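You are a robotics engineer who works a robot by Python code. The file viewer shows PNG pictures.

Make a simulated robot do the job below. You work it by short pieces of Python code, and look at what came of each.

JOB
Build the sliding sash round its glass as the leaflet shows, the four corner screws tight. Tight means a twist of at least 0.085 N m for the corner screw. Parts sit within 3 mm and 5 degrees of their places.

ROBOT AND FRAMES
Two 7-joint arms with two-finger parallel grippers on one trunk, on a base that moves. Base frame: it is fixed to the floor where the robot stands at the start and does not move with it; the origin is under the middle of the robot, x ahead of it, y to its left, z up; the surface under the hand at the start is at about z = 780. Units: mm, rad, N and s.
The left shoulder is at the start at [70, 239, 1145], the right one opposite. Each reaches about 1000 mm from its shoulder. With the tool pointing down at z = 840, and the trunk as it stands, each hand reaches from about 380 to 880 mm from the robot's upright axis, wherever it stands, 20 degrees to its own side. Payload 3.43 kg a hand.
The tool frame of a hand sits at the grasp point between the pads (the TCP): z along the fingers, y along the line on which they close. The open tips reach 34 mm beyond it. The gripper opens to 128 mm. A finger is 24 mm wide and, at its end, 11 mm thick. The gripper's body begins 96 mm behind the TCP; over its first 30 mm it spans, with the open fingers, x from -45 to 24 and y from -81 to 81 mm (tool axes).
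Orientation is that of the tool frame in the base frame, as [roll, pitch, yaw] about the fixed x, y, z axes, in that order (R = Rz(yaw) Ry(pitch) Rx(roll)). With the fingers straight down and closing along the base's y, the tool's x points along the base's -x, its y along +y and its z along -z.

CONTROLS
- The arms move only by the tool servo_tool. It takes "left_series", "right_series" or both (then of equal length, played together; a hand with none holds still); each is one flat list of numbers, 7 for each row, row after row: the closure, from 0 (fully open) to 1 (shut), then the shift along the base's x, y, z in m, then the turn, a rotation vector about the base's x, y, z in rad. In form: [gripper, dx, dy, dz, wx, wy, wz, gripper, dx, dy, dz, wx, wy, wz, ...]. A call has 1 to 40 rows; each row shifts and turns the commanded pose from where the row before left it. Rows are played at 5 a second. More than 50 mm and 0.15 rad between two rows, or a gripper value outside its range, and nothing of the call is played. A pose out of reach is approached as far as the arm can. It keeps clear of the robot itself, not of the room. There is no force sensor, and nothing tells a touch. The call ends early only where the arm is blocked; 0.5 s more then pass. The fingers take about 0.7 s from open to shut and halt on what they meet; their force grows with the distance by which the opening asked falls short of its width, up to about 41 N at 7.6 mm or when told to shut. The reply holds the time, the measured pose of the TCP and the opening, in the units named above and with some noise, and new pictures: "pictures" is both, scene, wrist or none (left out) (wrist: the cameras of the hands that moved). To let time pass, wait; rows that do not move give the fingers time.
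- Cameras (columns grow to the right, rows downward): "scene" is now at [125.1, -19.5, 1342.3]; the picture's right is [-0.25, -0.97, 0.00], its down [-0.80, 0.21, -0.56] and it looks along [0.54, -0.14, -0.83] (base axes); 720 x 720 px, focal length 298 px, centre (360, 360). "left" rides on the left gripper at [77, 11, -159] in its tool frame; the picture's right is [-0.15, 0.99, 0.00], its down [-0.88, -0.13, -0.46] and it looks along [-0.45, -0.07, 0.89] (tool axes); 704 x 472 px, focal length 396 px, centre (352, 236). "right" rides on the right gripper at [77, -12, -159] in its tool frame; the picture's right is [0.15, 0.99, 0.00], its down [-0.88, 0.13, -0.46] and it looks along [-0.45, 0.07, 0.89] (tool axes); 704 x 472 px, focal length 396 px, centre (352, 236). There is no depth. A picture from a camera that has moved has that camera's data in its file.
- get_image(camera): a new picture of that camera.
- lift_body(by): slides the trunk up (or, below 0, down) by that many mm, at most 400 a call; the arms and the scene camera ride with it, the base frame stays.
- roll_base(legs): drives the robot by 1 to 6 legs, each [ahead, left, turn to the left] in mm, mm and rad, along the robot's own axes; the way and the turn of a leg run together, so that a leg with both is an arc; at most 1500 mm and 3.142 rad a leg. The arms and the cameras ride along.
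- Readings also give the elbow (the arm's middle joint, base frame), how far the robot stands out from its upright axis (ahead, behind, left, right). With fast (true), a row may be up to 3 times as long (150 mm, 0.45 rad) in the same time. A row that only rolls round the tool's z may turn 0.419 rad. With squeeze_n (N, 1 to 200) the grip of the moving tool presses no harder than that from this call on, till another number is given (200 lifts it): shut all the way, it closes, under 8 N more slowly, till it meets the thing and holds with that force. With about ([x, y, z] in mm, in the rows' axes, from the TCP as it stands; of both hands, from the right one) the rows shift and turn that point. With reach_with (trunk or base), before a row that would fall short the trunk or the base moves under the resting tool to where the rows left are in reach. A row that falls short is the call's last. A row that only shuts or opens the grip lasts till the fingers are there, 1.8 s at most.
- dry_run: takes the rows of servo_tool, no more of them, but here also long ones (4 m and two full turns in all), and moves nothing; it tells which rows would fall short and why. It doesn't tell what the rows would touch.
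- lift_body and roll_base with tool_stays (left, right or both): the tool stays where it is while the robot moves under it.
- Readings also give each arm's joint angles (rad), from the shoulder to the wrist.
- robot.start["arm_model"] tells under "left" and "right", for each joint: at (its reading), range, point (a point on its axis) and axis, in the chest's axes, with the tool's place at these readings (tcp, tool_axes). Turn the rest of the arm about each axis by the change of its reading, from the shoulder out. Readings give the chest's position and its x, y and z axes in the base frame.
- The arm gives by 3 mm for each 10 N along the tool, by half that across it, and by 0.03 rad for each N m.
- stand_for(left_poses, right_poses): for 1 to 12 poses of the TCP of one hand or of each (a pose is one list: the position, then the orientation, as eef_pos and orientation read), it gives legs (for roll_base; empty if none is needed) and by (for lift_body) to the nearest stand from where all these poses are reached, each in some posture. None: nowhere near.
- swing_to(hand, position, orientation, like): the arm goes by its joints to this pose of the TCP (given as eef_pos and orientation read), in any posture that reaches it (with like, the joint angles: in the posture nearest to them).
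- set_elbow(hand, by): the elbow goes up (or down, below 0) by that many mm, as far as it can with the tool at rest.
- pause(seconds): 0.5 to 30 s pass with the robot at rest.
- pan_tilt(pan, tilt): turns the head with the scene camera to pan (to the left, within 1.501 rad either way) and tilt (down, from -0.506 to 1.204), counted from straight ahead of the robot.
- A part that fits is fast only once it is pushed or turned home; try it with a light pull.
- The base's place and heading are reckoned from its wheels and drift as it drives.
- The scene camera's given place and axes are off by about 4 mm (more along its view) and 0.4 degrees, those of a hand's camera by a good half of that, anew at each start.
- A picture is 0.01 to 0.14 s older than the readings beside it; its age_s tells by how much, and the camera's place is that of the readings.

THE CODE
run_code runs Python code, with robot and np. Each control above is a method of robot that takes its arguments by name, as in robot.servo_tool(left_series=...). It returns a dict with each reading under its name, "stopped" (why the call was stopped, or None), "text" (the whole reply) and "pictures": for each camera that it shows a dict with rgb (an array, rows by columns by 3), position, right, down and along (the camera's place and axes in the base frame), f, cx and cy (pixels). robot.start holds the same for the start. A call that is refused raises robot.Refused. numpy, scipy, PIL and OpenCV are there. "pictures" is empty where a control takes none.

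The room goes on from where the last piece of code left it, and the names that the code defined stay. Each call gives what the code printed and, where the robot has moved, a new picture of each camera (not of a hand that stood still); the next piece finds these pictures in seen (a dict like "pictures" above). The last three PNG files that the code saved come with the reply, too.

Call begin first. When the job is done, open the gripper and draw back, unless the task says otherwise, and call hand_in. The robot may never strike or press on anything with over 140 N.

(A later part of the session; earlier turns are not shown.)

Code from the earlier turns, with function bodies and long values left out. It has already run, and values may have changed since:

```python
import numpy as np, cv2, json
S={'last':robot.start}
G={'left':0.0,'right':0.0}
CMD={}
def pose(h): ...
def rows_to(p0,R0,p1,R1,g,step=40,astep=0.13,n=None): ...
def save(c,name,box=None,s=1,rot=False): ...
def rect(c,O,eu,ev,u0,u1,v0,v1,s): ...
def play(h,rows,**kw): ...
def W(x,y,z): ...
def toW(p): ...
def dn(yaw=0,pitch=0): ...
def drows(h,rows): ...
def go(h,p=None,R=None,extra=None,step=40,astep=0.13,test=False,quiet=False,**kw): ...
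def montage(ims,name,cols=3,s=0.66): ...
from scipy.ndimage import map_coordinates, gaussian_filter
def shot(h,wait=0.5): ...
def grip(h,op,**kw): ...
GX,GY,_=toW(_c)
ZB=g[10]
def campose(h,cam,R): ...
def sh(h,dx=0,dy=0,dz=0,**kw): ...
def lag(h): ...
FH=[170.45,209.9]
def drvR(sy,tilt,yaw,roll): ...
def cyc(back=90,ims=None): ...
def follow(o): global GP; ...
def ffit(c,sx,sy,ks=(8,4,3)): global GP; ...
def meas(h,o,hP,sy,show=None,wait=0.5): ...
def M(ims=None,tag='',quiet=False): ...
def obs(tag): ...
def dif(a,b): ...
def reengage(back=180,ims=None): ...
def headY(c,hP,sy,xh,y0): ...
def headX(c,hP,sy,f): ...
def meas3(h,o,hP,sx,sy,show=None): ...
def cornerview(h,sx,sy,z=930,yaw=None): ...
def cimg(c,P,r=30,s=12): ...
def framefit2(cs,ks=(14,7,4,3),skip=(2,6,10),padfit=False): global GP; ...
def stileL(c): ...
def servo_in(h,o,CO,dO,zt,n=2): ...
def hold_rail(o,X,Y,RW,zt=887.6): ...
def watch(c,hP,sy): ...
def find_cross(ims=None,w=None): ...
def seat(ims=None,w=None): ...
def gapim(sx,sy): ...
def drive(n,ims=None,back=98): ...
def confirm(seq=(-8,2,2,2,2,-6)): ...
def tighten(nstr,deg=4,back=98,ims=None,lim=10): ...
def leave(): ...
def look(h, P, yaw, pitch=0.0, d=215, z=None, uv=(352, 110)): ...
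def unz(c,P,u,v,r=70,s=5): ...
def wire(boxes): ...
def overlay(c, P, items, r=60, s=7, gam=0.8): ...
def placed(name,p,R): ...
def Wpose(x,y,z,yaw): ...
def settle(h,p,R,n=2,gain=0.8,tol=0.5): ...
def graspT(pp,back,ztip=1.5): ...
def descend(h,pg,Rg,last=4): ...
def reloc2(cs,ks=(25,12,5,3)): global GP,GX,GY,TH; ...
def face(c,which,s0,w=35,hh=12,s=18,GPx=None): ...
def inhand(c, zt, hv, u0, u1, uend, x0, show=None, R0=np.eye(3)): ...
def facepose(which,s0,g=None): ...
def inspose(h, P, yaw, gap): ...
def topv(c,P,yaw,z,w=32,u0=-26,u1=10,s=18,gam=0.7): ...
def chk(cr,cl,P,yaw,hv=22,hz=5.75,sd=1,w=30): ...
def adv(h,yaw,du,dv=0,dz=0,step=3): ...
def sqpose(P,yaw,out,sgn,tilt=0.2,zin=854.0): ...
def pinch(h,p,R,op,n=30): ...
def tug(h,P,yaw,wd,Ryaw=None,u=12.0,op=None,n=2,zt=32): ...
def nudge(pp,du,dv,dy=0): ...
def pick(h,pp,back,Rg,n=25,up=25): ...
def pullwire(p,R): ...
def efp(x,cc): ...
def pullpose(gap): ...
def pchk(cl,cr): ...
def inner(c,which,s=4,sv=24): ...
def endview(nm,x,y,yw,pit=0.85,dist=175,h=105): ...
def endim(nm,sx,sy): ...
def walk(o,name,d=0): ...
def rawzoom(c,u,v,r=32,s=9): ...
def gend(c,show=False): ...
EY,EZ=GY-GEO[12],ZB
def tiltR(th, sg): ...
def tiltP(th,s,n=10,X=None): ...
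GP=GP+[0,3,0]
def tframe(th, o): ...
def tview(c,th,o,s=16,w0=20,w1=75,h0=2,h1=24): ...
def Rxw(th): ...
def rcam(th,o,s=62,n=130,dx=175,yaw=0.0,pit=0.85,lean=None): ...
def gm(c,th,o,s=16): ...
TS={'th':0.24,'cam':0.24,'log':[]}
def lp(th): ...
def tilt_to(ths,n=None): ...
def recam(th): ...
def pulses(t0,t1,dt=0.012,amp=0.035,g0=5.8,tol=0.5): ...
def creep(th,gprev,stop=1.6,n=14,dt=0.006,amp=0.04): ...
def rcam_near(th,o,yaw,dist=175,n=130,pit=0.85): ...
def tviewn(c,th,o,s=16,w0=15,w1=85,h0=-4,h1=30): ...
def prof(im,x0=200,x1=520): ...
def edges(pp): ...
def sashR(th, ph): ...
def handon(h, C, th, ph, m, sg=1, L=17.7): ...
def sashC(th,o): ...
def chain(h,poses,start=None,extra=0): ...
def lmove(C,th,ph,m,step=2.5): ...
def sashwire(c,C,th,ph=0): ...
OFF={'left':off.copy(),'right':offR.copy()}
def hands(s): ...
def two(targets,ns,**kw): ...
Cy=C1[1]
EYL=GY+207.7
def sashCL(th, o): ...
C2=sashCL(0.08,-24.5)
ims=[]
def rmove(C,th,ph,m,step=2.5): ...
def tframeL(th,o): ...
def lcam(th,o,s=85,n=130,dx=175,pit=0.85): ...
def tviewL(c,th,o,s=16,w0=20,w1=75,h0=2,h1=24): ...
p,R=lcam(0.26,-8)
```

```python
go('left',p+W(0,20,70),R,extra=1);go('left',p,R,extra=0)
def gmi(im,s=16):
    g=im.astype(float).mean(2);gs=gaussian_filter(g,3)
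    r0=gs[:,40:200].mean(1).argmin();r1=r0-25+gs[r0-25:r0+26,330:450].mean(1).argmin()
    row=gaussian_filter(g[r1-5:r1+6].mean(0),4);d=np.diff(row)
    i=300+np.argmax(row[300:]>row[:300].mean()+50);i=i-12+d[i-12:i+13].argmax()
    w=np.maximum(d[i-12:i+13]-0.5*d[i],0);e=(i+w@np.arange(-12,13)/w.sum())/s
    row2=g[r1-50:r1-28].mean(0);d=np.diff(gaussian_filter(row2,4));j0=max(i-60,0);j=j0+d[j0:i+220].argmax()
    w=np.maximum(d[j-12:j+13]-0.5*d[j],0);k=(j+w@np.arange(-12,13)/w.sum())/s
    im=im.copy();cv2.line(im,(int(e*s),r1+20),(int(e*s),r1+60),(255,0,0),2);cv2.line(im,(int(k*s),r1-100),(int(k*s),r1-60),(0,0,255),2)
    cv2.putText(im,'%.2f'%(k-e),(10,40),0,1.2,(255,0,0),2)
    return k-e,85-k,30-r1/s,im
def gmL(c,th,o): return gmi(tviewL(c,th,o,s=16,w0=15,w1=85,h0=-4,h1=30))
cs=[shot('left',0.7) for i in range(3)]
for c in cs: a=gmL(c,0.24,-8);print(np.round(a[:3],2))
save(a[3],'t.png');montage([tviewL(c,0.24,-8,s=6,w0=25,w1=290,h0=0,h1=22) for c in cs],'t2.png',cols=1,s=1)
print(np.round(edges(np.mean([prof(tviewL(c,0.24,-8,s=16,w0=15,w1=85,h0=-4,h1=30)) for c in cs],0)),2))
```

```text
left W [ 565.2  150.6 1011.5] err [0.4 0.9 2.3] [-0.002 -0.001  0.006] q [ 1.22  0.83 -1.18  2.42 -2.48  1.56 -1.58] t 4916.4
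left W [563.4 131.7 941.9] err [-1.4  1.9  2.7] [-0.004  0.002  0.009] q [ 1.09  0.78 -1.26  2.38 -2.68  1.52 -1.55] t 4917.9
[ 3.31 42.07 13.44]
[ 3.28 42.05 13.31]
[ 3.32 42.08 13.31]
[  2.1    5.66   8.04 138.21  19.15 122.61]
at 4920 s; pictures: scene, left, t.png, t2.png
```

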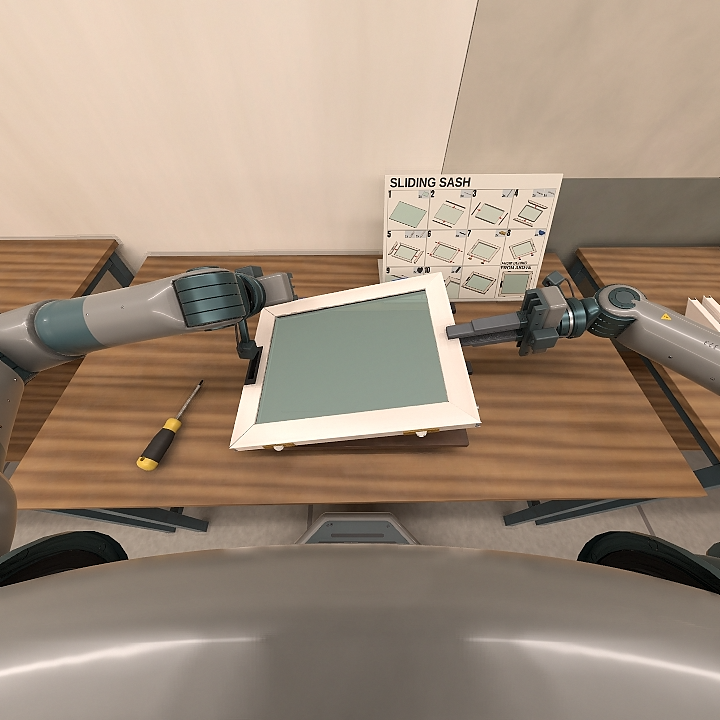

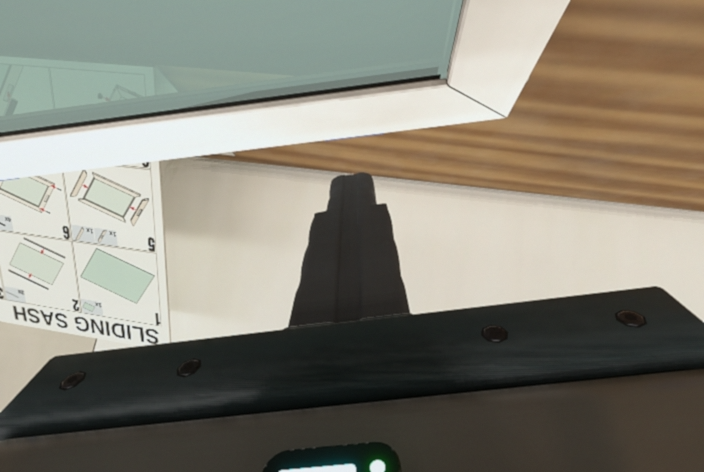

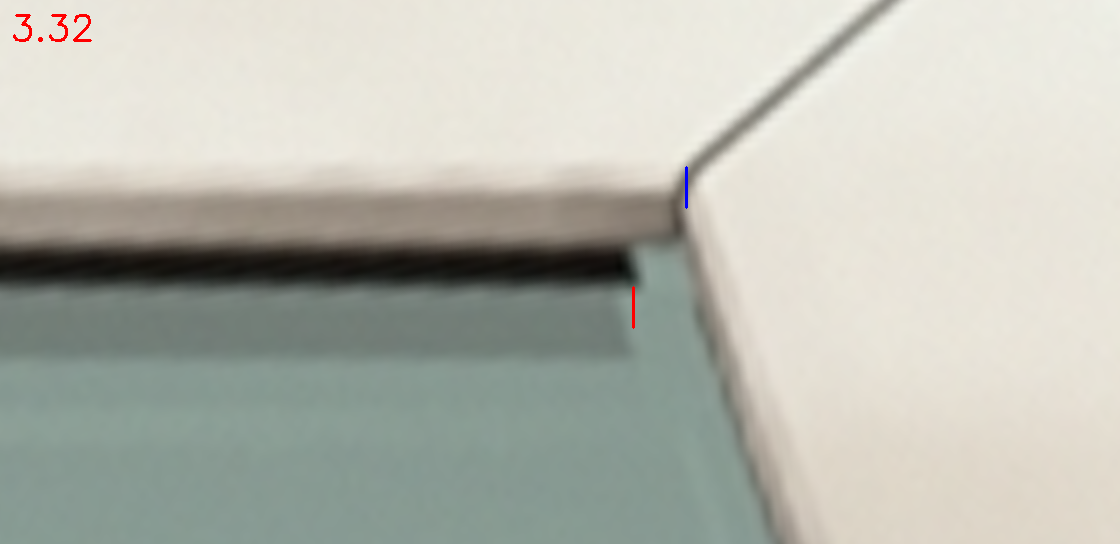

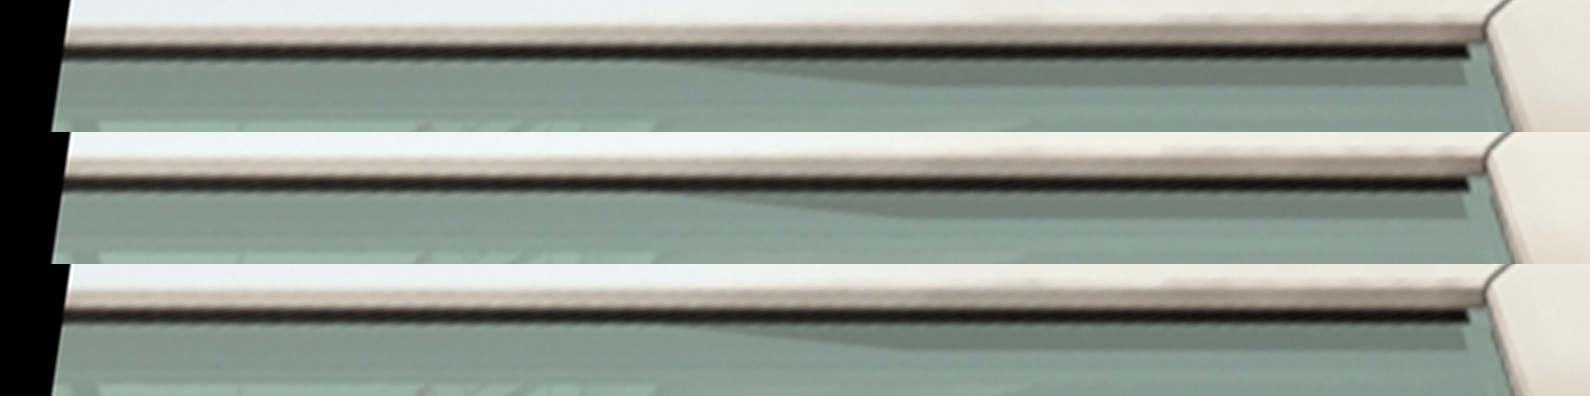

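```python
OL=-8
def tilt_toR(ths,n=None):
    rows=[];p,R=CMD['right']
    for th in ths:
        p1,R1=handon('right',sashCL(th,OL),-th,0,0);p1=p1+OFF['right'];rows+=rows_to(p,R,p1,R1,1.0,step=20,astep=0.045,n=n);p,R=p1,R1
    t=drows('right',rows);assert 'every row is in reach' in t,t
    r=play('right',rows);CMD['right']=(p,R);TS['th']=ths[-1]
    if r.get('stopped') or 'out of reach' in r['text']: print(r['text']);raise RuntimeError('short')
    assert r['right_opening']>16,r['right_opening']
    return r
tilt_toR([0.34],n=6);p,R=lcam(0.38,OL);go('left',p,R,extra=0,quiet=True)
g0=np.mean([gmL(shot('left',0.5),0.34,OL)[0] for i in range(2)]);print('g0',g0);ims=[]
for th in np.arange(0.380,0.45,0.005):
    tilt_toR([th,th-0.04]);c=shot('left',0.5);a=gmL(c,TS['th'],OL);ims.append(tviewL(c,TS['th'],OL,s=6,w0=25,w1=290,h0=0,h1=22))
    print('%.3f gap %.2f corner %.1f h %.1f'%(th,*a[:3]),lag('right'))
    if abs(a[0]-g0)>0.35: print('moved');break
montage(ims[-8:],'t2.png',cols=1,s=1);save(a[3],'t.png')
```

```text
g0 3.2891822135645015
0.380 gap 3.29 corner 42.8 h 12.2 [-1.6 -0.9  0.2]
0.385 gap 3.36 corner 42.9 h 12.2 [-2.5 -1.7 -0.5]
0.390 gap 3.19 corner 42.9 h 12.1 [-1.3 -0.5 -0.9]
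0.395 gap 3.21 corner 42.8 h 12.1 [-1.4 -1.1 -0.7]
0.400 gap 3.34 corner 42.7 h 12.2 [-1.5 -1.8 -1.3]
0.405 gap 3.31 corner 42.6 h 12.1 [-1.9 -2.3 -2.6]
0.410 gap 3.18 corner 42.6 h 12.1 [-1.8 -1.8 -2. ]
0.415 gap 3.14 corner 42.5 h 12.2 [-1.5 -2.1 -2. ]
0.420 gap 3.24 corner 42.5 h 12.2 [-0.9 -2.8 -0.6]
0.425 gap 3.21 corner 43.1 h 12.2 [-1.3 -2.7 -1.7]
0.430 gap 3.11 corner 43.0 h 12.2 [-0.9 -1.6 -1.6]
0.435 gap 3.14 corner 42.9 h 12.2 [-0.4 -1.3 -1.1]
0.440 gap 3.15 corner 43.0 h 12.1 [-1.3 -2.8 -0.3]
0.445 gap 3.10 corner 42.8 h 11.9 [-1.5 -1.6 -1.7]
0.450 gap 3.05 corner 42.4 h 12.2 [-1.  -1.6 -1.2]
at 4943 s; pictures: scene, right, left, t2.png, t.png
```

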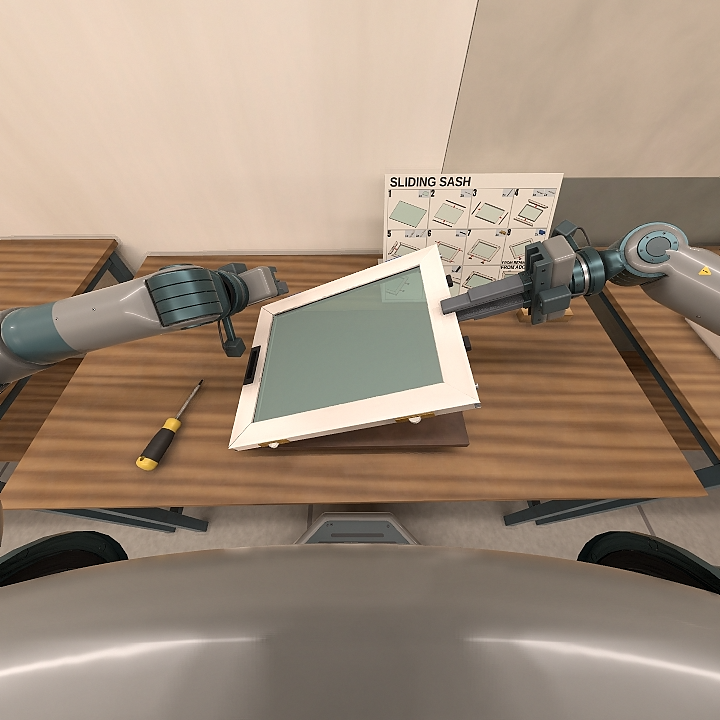

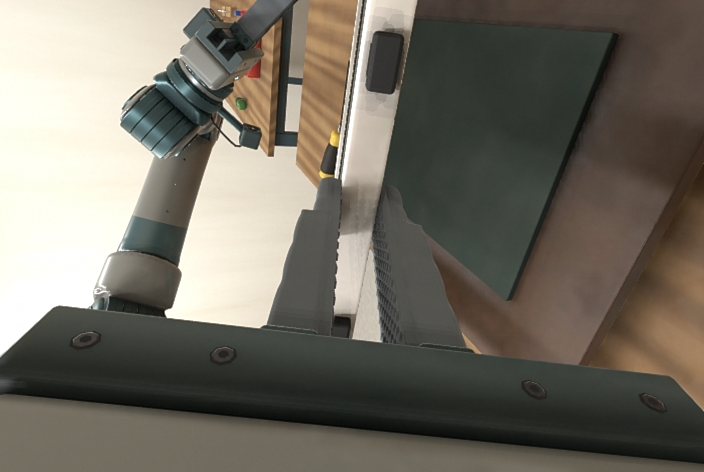

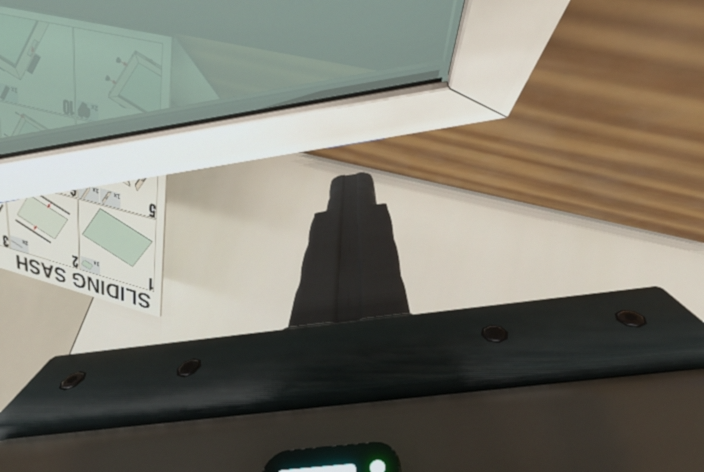

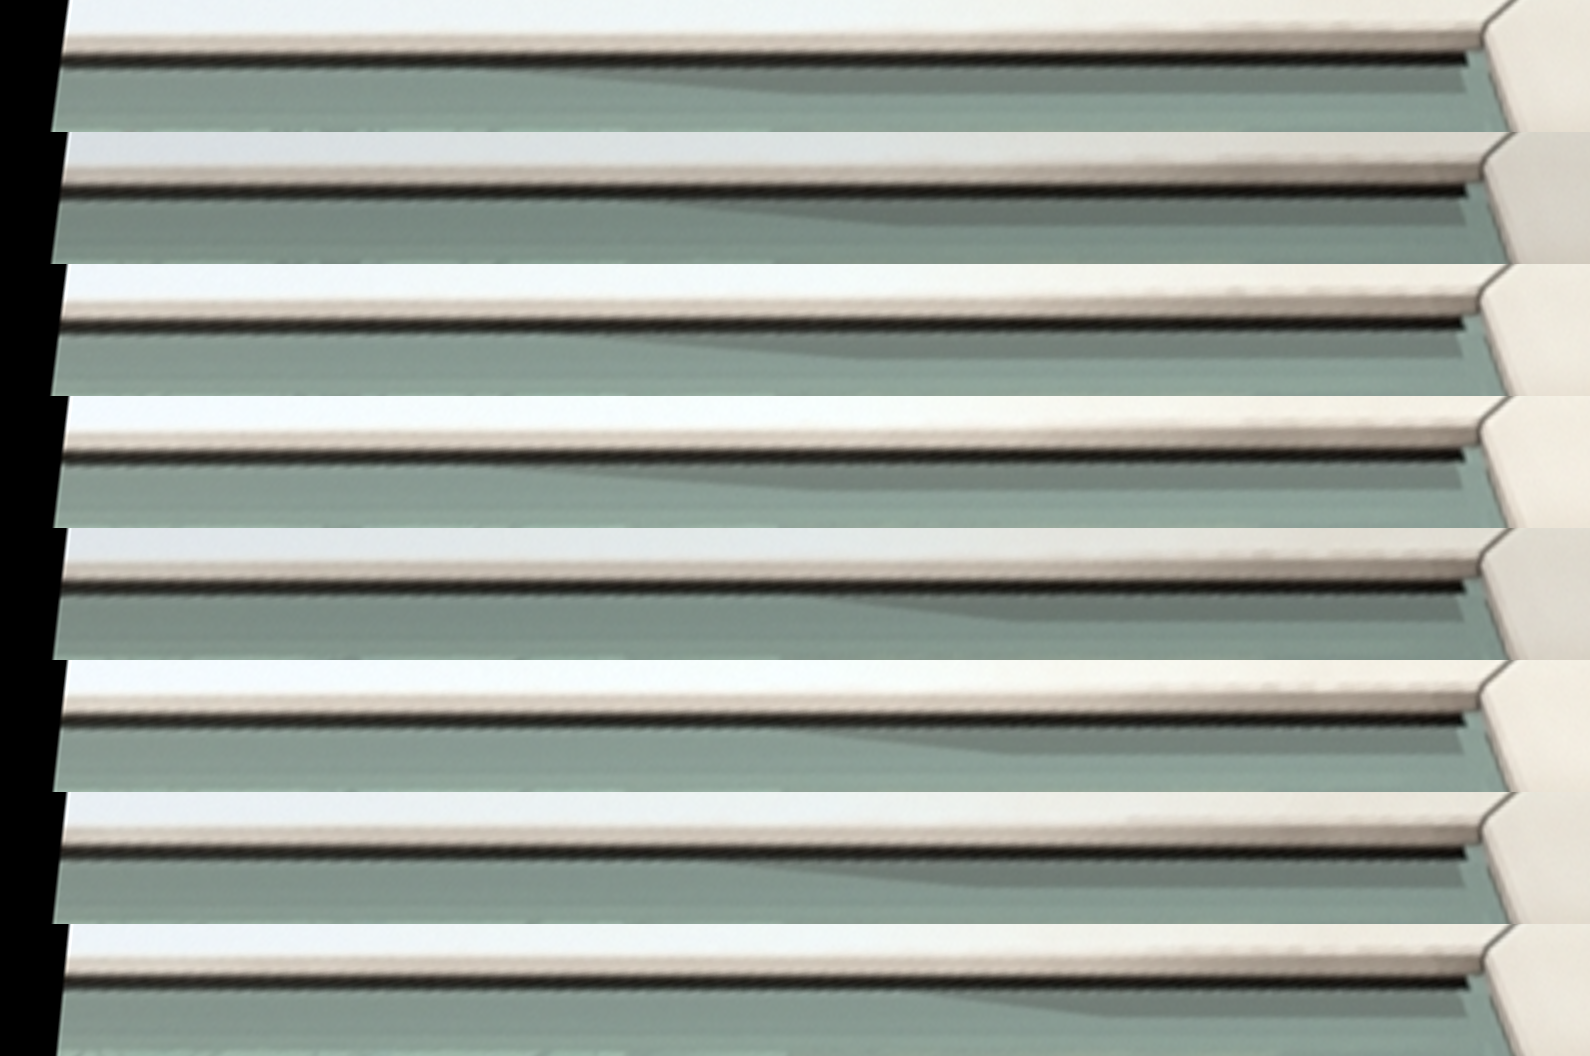

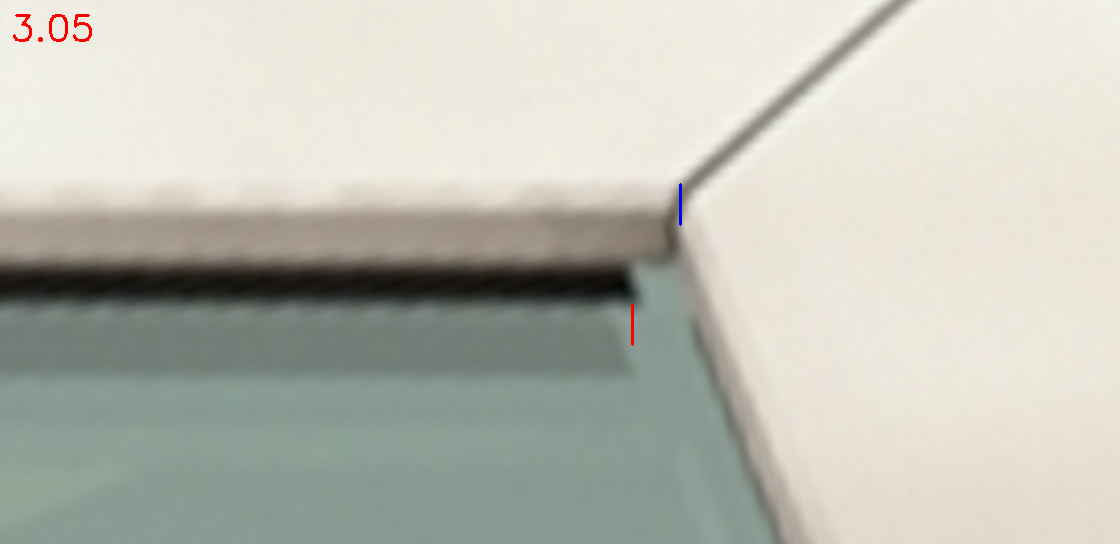

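```python
ims=[];TS['camL']=0.38
def pulsesL(t0,t1,dt,gstop):
    for th in np.arange(t0,t1+1e-6,dt):
        if abs(th-0.04-TS['camL'])>0.05:
            TS['camL']=th;p,R=lcam(th,OL);go('left',p,R,extra=0,quiet=True)
        tilt_toR([th,th-0.04]);c=shot('left',0.5);a=gmL(c,TS['th'],OL);ims.append(tviewL(c,TS['th'],OL,s=6,w0=25,w1=290,h0=0,h1=22))
        print('%.3f gap %.2f corner %.1f h %.1f'%(th,*a[:3]),lag('right'))
        if a[0]<gstop: print('moved');break
    montage(ims[-8:],'t2.png',cols=1,s=1);save(a[3],'t.png')
pulsesL(0.456,0.58,0.008,2.6)
```

```text
0.456 gap 2.97 corner 42.5 h 12.3 [-0.7 -0.8 -0.7]
0.464 gap 2.99 corner 42.6 h 12.1 [-1.1 -1.1 -0.3]
0.472 gap 0.30 corner 41.9 h 11.3 [-1.  -0.4 -0.7]
moved
at 4949 s; pictures: scene, right, left, t2.png, t.png
```

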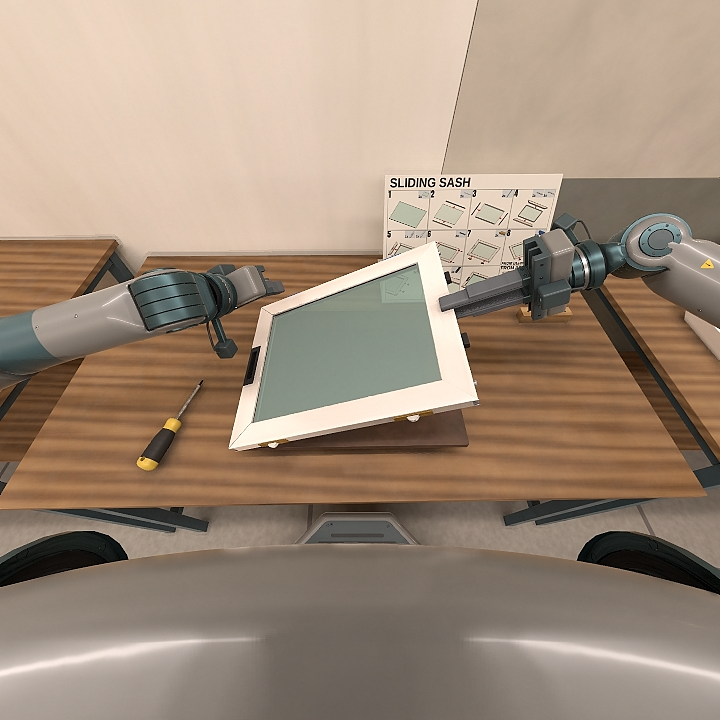

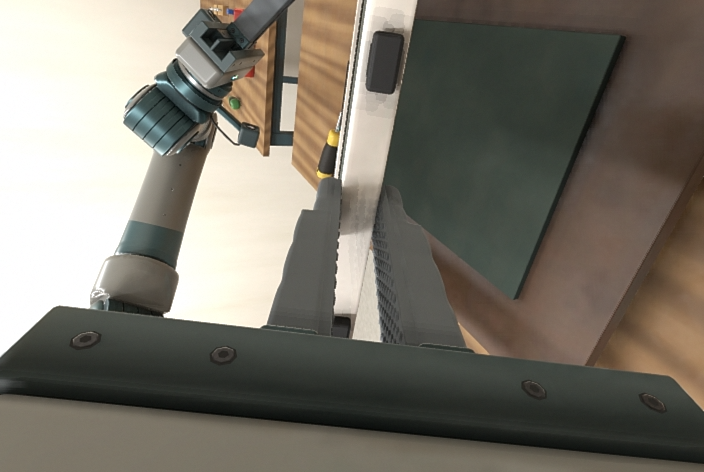

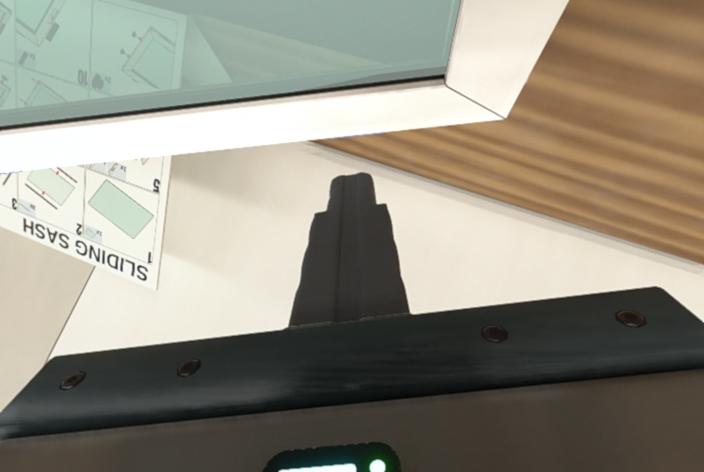

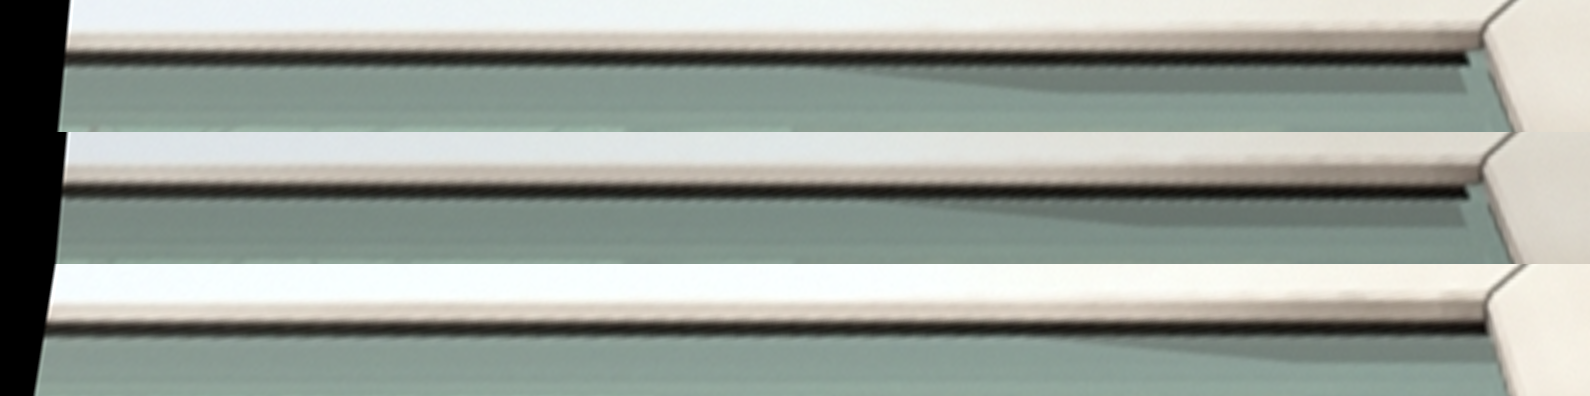

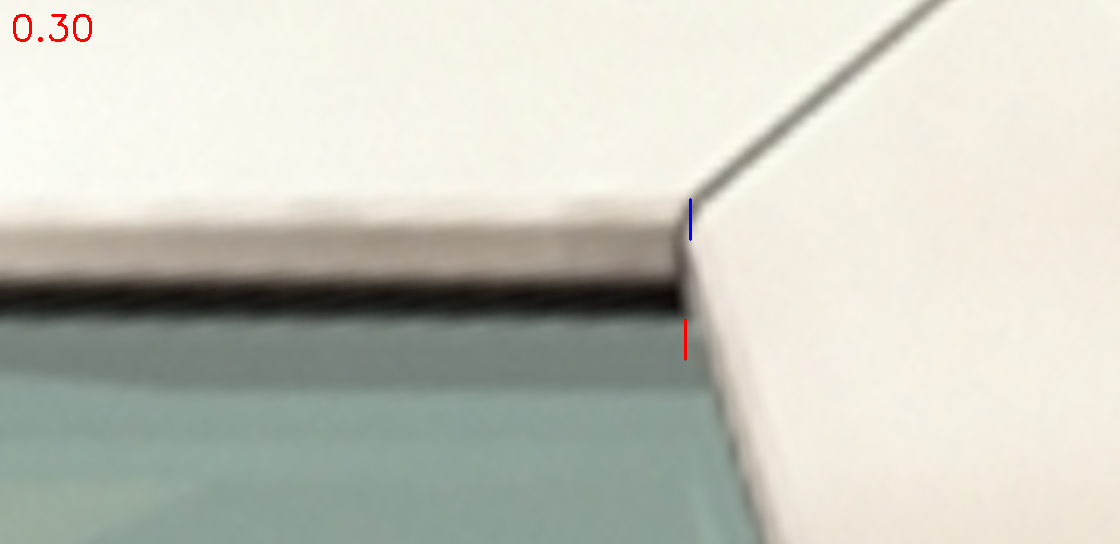

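```python
tilt_toR([0.30],n=6)
import linecache
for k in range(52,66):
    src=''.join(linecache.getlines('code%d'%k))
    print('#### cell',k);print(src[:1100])
```

```text
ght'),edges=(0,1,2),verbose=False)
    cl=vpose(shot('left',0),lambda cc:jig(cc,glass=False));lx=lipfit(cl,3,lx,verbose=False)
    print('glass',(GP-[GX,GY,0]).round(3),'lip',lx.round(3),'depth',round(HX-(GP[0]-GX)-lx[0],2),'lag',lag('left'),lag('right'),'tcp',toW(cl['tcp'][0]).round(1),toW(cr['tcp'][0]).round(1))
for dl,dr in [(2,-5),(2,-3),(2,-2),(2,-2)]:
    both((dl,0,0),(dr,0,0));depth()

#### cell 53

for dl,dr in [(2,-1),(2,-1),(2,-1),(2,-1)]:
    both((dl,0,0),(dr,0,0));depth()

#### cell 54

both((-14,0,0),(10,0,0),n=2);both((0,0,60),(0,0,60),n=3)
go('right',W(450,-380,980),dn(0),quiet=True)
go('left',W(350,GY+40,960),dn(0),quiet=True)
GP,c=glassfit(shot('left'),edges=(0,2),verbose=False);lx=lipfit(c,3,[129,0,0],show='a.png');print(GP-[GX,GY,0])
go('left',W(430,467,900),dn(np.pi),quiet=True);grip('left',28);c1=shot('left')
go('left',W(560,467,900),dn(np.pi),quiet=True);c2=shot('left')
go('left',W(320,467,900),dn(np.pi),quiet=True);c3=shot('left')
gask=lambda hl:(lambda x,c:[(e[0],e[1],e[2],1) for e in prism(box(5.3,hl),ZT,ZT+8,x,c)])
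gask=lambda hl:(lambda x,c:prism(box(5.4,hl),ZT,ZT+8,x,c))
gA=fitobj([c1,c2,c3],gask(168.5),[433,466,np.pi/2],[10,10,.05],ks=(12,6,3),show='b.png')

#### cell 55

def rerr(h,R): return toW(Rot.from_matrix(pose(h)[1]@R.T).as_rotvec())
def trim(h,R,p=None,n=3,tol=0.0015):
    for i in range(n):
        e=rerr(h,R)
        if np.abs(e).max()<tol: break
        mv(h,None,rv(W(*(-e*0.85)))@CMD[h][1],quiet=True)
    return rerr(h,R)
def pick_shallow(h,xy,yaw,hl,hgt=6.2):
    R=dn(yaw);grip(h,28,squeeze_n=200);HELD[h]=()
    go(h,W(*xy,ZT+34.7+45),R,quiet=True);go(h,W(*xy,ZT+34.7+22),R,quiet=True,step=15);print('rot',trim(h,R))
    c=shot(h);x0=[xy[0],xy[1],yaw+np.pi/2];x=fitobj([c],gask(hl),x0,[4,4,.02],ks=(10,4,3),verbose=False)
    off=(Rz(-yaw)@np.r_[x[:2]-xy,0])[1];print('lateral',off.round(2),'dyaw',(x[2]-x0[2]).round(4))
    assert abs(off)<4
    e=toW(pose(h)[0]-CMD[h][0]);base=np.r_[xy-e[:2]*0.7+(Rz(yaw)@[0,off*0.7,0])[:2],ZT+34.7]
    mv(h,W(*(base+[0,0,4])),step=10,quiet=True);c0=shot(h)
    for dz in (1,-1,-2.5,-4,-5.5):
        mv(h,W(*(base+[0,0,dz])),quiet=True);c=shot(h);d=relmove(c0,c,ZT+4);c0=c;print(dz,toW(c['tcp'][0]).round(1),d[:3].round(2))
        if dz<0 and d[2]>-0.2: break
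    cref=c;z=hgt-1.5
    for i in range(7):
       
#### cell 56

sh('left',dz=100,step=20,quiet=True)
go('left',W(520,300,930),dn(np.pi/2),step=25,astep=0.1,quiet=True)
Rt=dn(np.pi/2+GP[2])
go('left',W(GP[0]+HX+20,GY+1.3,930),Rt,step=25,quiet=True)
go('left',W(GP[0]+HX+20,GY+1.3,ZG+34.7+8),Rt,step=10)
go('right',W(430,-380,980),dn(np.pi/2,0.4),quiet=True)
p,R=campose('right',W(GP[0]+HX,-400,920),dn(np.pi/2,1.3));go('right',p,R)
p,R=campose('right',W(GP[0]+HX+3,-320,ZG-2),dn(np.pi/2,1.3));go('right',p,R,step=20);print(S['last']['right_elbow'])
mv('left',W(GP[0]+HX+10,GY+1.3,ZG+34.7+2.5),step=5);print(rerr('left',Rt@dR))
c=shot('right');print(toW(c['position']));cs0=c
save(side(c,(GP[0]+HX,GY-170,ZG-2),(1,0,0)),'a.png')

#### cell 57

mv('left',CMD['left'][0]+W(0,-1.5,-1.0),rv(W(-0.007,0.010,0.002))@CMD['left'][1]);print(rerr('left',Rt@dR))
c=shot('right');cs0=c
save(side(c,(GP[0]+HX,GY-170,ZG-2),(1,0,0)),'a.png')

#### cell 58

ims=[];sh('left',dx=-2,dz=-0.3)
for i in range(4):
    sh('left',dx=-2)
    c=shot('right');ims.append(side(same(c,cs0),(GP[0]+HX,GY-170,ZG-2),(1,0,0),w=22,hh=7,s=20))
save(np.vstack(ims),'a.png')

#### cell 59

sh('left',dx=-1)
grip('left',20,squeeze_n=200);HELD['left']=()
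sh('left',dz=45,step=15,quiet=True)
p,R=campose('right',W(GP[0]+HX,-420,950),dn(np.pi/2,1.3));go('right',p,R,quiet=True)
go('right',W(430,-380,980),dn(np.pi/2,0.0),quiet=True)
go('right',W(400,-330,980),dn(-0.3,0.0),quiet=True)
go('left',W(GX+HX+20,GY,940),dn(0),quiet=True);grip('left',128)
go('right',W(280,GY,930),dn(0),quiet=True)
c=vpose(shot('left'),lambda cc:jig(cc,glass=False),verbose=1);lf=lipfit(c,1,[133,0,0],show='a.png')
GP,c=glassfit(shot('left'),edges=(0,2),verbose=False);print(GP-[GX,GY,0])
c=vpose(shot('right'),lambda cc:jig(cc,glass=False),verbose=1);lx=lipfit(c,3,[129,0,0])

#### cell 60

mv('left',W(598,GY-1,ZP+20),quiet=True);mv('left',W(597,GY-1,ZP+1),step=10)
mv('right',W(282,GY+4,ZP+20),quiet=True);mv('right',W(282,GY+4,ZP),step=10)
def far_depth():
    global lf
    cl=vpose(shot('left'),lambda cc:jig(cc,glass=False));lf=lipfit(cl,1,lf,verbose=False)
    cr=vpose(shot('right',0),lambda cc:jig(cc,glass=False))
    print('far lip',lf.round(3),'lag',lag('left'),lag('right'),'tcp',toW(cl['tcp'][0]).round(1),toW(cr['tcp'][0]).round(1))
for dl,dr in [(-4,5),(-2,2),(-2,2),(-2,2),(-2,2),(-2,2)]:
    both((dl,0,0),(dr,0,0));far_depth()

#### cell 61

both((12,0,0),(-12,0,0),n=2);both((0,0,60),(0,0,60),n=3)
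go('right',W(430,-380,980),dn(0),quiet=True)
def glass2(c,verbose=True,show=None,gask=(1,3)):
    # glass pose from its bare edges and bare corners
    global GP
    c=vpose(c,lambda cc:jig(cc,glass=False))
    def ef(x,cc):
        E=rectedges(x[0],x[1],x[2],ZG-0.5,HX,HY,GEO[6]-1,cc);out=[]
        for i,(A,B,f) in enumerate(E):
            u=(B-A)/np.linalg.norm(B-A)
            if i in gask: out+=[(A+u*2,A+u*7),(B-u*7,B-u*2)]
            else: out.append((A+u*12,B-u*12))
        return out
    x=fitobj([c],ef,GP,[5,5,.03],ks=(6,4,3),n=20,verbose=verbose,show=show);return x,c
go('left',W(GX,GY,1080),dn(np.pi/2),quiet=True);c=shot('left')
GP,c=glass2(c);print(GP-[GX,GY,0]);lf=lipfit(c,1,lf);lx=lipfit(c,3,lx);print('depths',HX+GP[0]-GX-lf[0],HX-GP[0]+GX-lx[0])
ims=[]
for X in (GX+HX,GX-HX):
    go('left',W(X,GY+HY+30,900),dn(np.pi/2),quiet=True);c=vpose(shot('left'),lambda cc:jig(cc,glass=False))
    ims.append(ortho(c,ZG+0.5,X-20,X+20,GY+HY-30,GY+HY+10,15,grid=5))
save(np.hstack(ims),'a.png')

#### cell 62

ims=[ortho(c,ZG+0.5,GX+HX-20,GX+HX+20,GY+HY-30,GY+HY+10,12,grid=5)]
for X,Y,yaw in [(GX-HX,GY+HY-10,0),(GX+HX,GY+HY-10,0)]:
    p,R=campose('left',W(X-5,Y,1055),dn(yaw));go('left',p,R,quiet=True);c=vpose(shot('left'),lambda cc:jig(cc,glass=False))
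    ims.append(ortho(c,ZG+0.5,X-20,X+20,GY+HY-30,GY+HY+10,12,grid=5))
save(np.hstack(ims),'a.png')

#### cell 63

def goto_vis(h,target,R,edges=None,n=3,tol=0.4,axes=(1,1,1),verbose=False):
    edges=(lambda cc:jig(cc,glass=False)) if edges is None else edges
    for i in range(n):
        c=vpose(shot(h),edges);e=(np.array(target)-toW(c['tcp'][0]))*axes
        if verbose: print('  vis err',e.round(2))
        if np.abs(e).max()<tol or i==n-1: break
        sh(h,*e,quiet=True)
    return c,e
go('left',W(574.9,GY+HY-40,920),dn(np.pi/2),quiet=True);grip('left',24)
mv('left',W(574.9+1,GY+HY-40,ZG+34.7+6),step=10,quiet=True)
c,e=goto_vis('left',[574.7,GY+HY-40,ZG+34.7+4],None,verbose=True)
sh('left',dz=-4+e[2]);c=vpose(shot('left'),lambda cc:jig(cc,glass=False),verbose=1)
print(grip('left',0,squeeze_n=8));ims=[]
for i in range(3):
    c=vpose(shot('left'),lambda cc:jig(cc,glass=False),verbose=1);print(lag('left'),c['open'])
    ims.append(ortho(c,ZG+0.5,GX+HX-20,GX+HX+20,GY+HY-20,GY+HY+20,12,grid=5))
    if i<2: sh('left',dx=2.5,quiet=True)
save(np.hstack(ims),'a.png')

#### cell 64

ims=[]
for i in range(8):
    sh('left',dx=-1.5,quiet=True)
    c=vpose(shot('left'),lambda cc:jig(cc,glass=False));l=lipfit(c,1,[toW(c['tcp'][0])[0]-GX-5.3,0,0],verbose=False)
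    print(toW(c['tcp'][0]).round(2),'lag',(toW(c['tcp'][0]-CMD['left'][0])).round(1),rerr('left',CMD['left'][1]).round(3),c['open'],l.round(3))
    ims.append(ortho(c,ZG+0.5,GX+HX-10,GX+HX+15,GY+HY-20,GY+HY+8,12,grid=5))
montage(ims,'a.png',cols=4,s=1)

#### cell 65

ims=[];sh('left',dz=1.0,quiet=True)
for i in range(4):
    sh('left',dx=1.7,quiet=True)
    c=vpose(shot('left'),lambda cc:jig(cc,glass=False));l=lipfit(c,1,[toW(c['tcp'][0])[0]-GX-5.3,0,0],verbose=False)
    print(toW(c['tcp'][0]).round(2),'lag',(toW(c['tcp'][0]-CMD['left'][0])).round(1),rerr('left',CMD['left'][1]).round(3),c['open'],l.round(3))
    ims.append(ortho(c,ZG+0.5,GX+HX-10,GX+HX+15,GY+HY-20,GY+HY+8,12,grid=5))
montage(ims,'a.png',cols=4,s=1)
at 4951 s; pictures: scene, right
```

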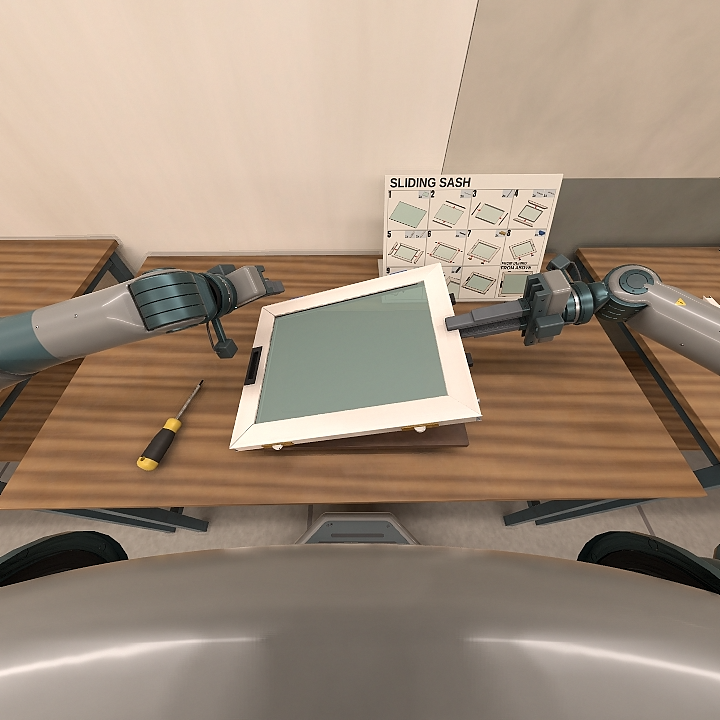

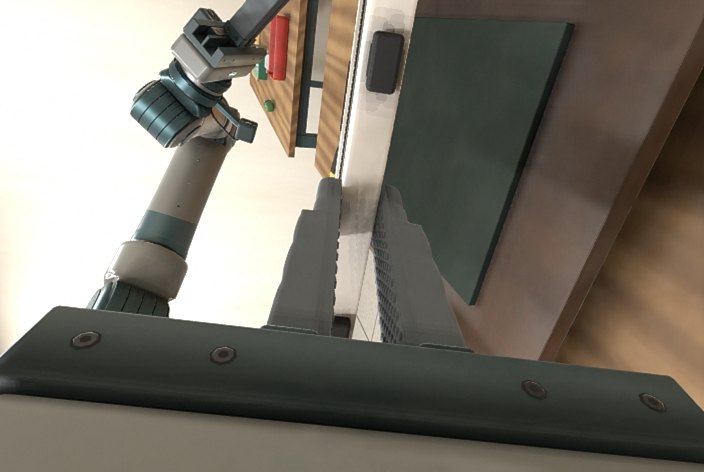

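```python
def lcam_near(th,o,yaw=2.9,dist=175,n=130,pit=0.85):
    O,ey,en=tframeL(th,o);ex=np.array([1.,0,0]);K=O-(FH[0]-40)*ex+45*ey
    d=np.cos(yaw)*ex-np.sin(yaw)*ey;C=K-dist*d+n*en
    return campose('left',W(*C),Rxw(-th)@dn(yaw,pit))
def tviewLn(c,th,o,s=16,w0=15,w1=85,h0=-4,h1=30):
    O,ey,en=tframeL(th,o);return rect(c,W(*(O-[FH[0]-40,0,0])),W(*-ey),W(*en),-w1,-w0,h0,h1,s)
sh('left',0,15,50,quiet=True)
p,R=lcam_near(0.34,OL);print(toW(p))
go('left',p+W(0,15,50),R);go('left',p,R,extra=0)
cn=shot('left',1);a=gmi(tviewLn(cn,0.30,OL));print(a[:3]);save(a[3],'t.png');save(tviewLn(cn,0.30,OL,s=6,w0=25,w1=290,h0=0,h1=22),'t2.png')
print(np.round(edges(prof(tviewLn(cn,0.30,OL))),2))
```

```text
[313.5043 195.2893 923.7694]
left W [312.5 210.4 977.1] err [-1.   0.1  3.3] [0.002 0.001 0.005] q [ 1.3   0.87 -1.31  2.12 -0.87  1.85  1.03] t 4957.5
left W [312.8 195.7 927.4] err [-0.7  0.4  3.6] [0.005 0.005 0.003] q [ 1.22  0.83 -1.35  2.09 -0.98  1.81  0.99] t 4958.3
(np.float64(1.9218251740548666), np.float64(43.09487336936654), np.float64(14.125))
[  2.11   6.02   7.71 133.54  17.25 144.29]
at 4959 s; pictures: scene, left, t.png, t2.png
```

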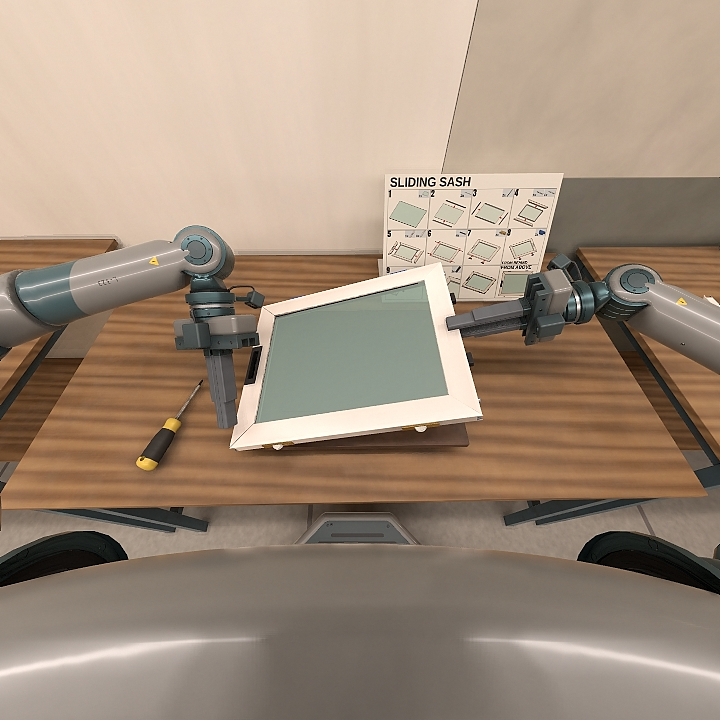

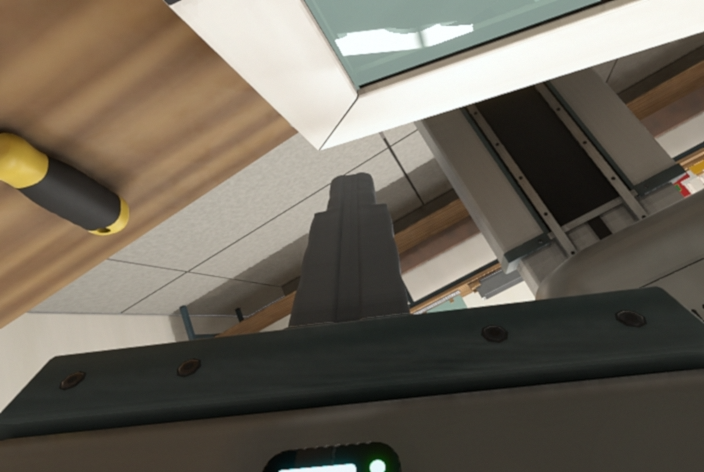

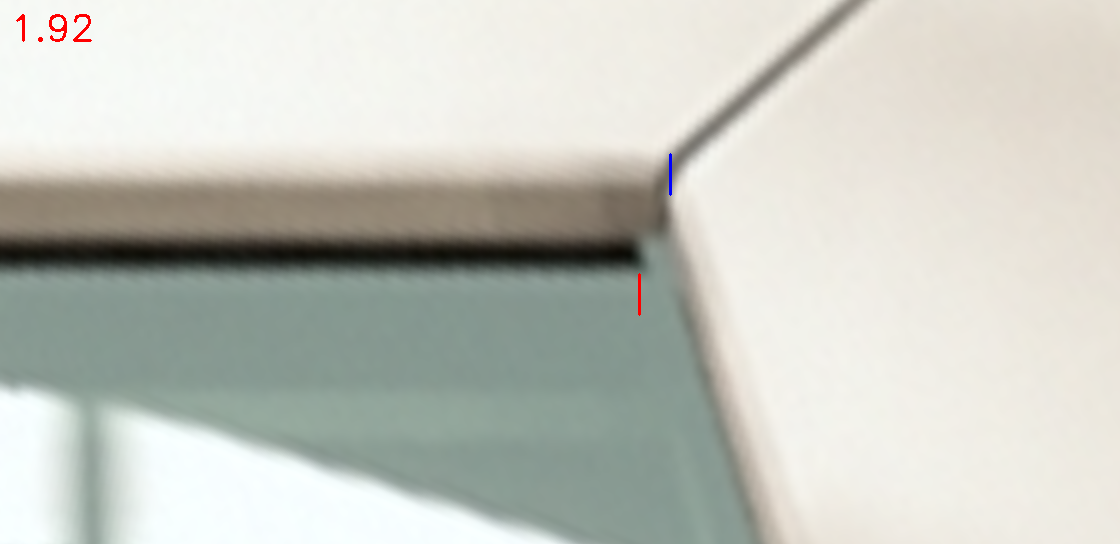

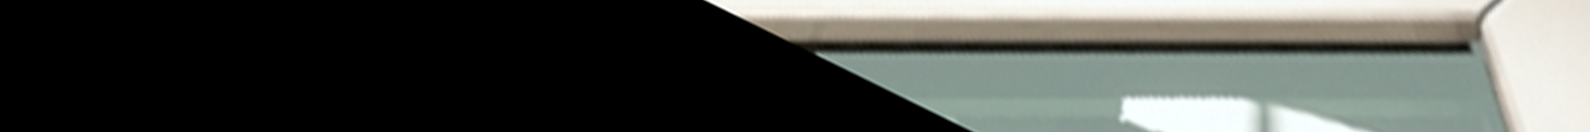

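```python
ims=[]
for thc,ths in ((0.52,(0.47,0.51,0.55,0.59)),(0.70,(0.63,0.67,0.71,0.75)),(0.86,(0.80,0.85,0.90))):
    p,R=lcam_near(thc,OL);go('left',p,R,extra=0,quiet=True);stop=False
    for th in ths:
        tilt_toR([th-0.04,th,th-0.04]);c=shot('left',0.5);a=gmi(tviewLn(c,TS['th'],OL));ims.append(a[3][100:400,300:900])
        print('%.3f gap %.2f corner %.1f h %.1f'%(th,*a[:3]),lag('right'),S['last']['right_opening'])
        if a[0]<1.2: stop=True;print('moved');break
    if stop: break
montage(ims,'t.png',cols=3,s=1)
```

```text
0.470 gap 1.87 corner 42.6 h 13.8 [-1.7 -2.2  0. ] 16.9
0.510 gap 1.88 corner 42.2 h 13.8 [-1.6 -2.9 -1. ] 16.9
0.550 gap 1.89 corner 42.2 h 13.9 [-1.5 -1.4 -0.2] 16.9
0.590 gap 1.90 corner 41.8 h 13.8 [-2.1 -0.8 -1. ] 16.9
0.630 gap 1.84 corner 41.8 h 12.2 [-1.1 -1.9  0.2] 16.9
0.670 gap 1.80 corner 41.6 h 12.0 [-1.6 -1.8 -1.6] 16.9
0.710 gap 1.86 corner 41.1 h 12.2 [-2.6  0.1 -2.2] 16.9
0.750 gap 1.89 corner 42.2 h 12.0 [-1.4 -2.6 -0.3] 16.9
0.800 gap 1.86 corner 40.6 h 13.1 [-2.4  0.  -0.7] 16.9
0.850 gap 1.91 corner 41.0 h 13.2 [-2.1 -1.5 -1.9] 16.9
0.900 gap 1.86 corner 41.7 h 13.4 [-2.7 -1.2 -0.3] 16.9
at 4981 s; pictures: scene, right, left, t.png
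```

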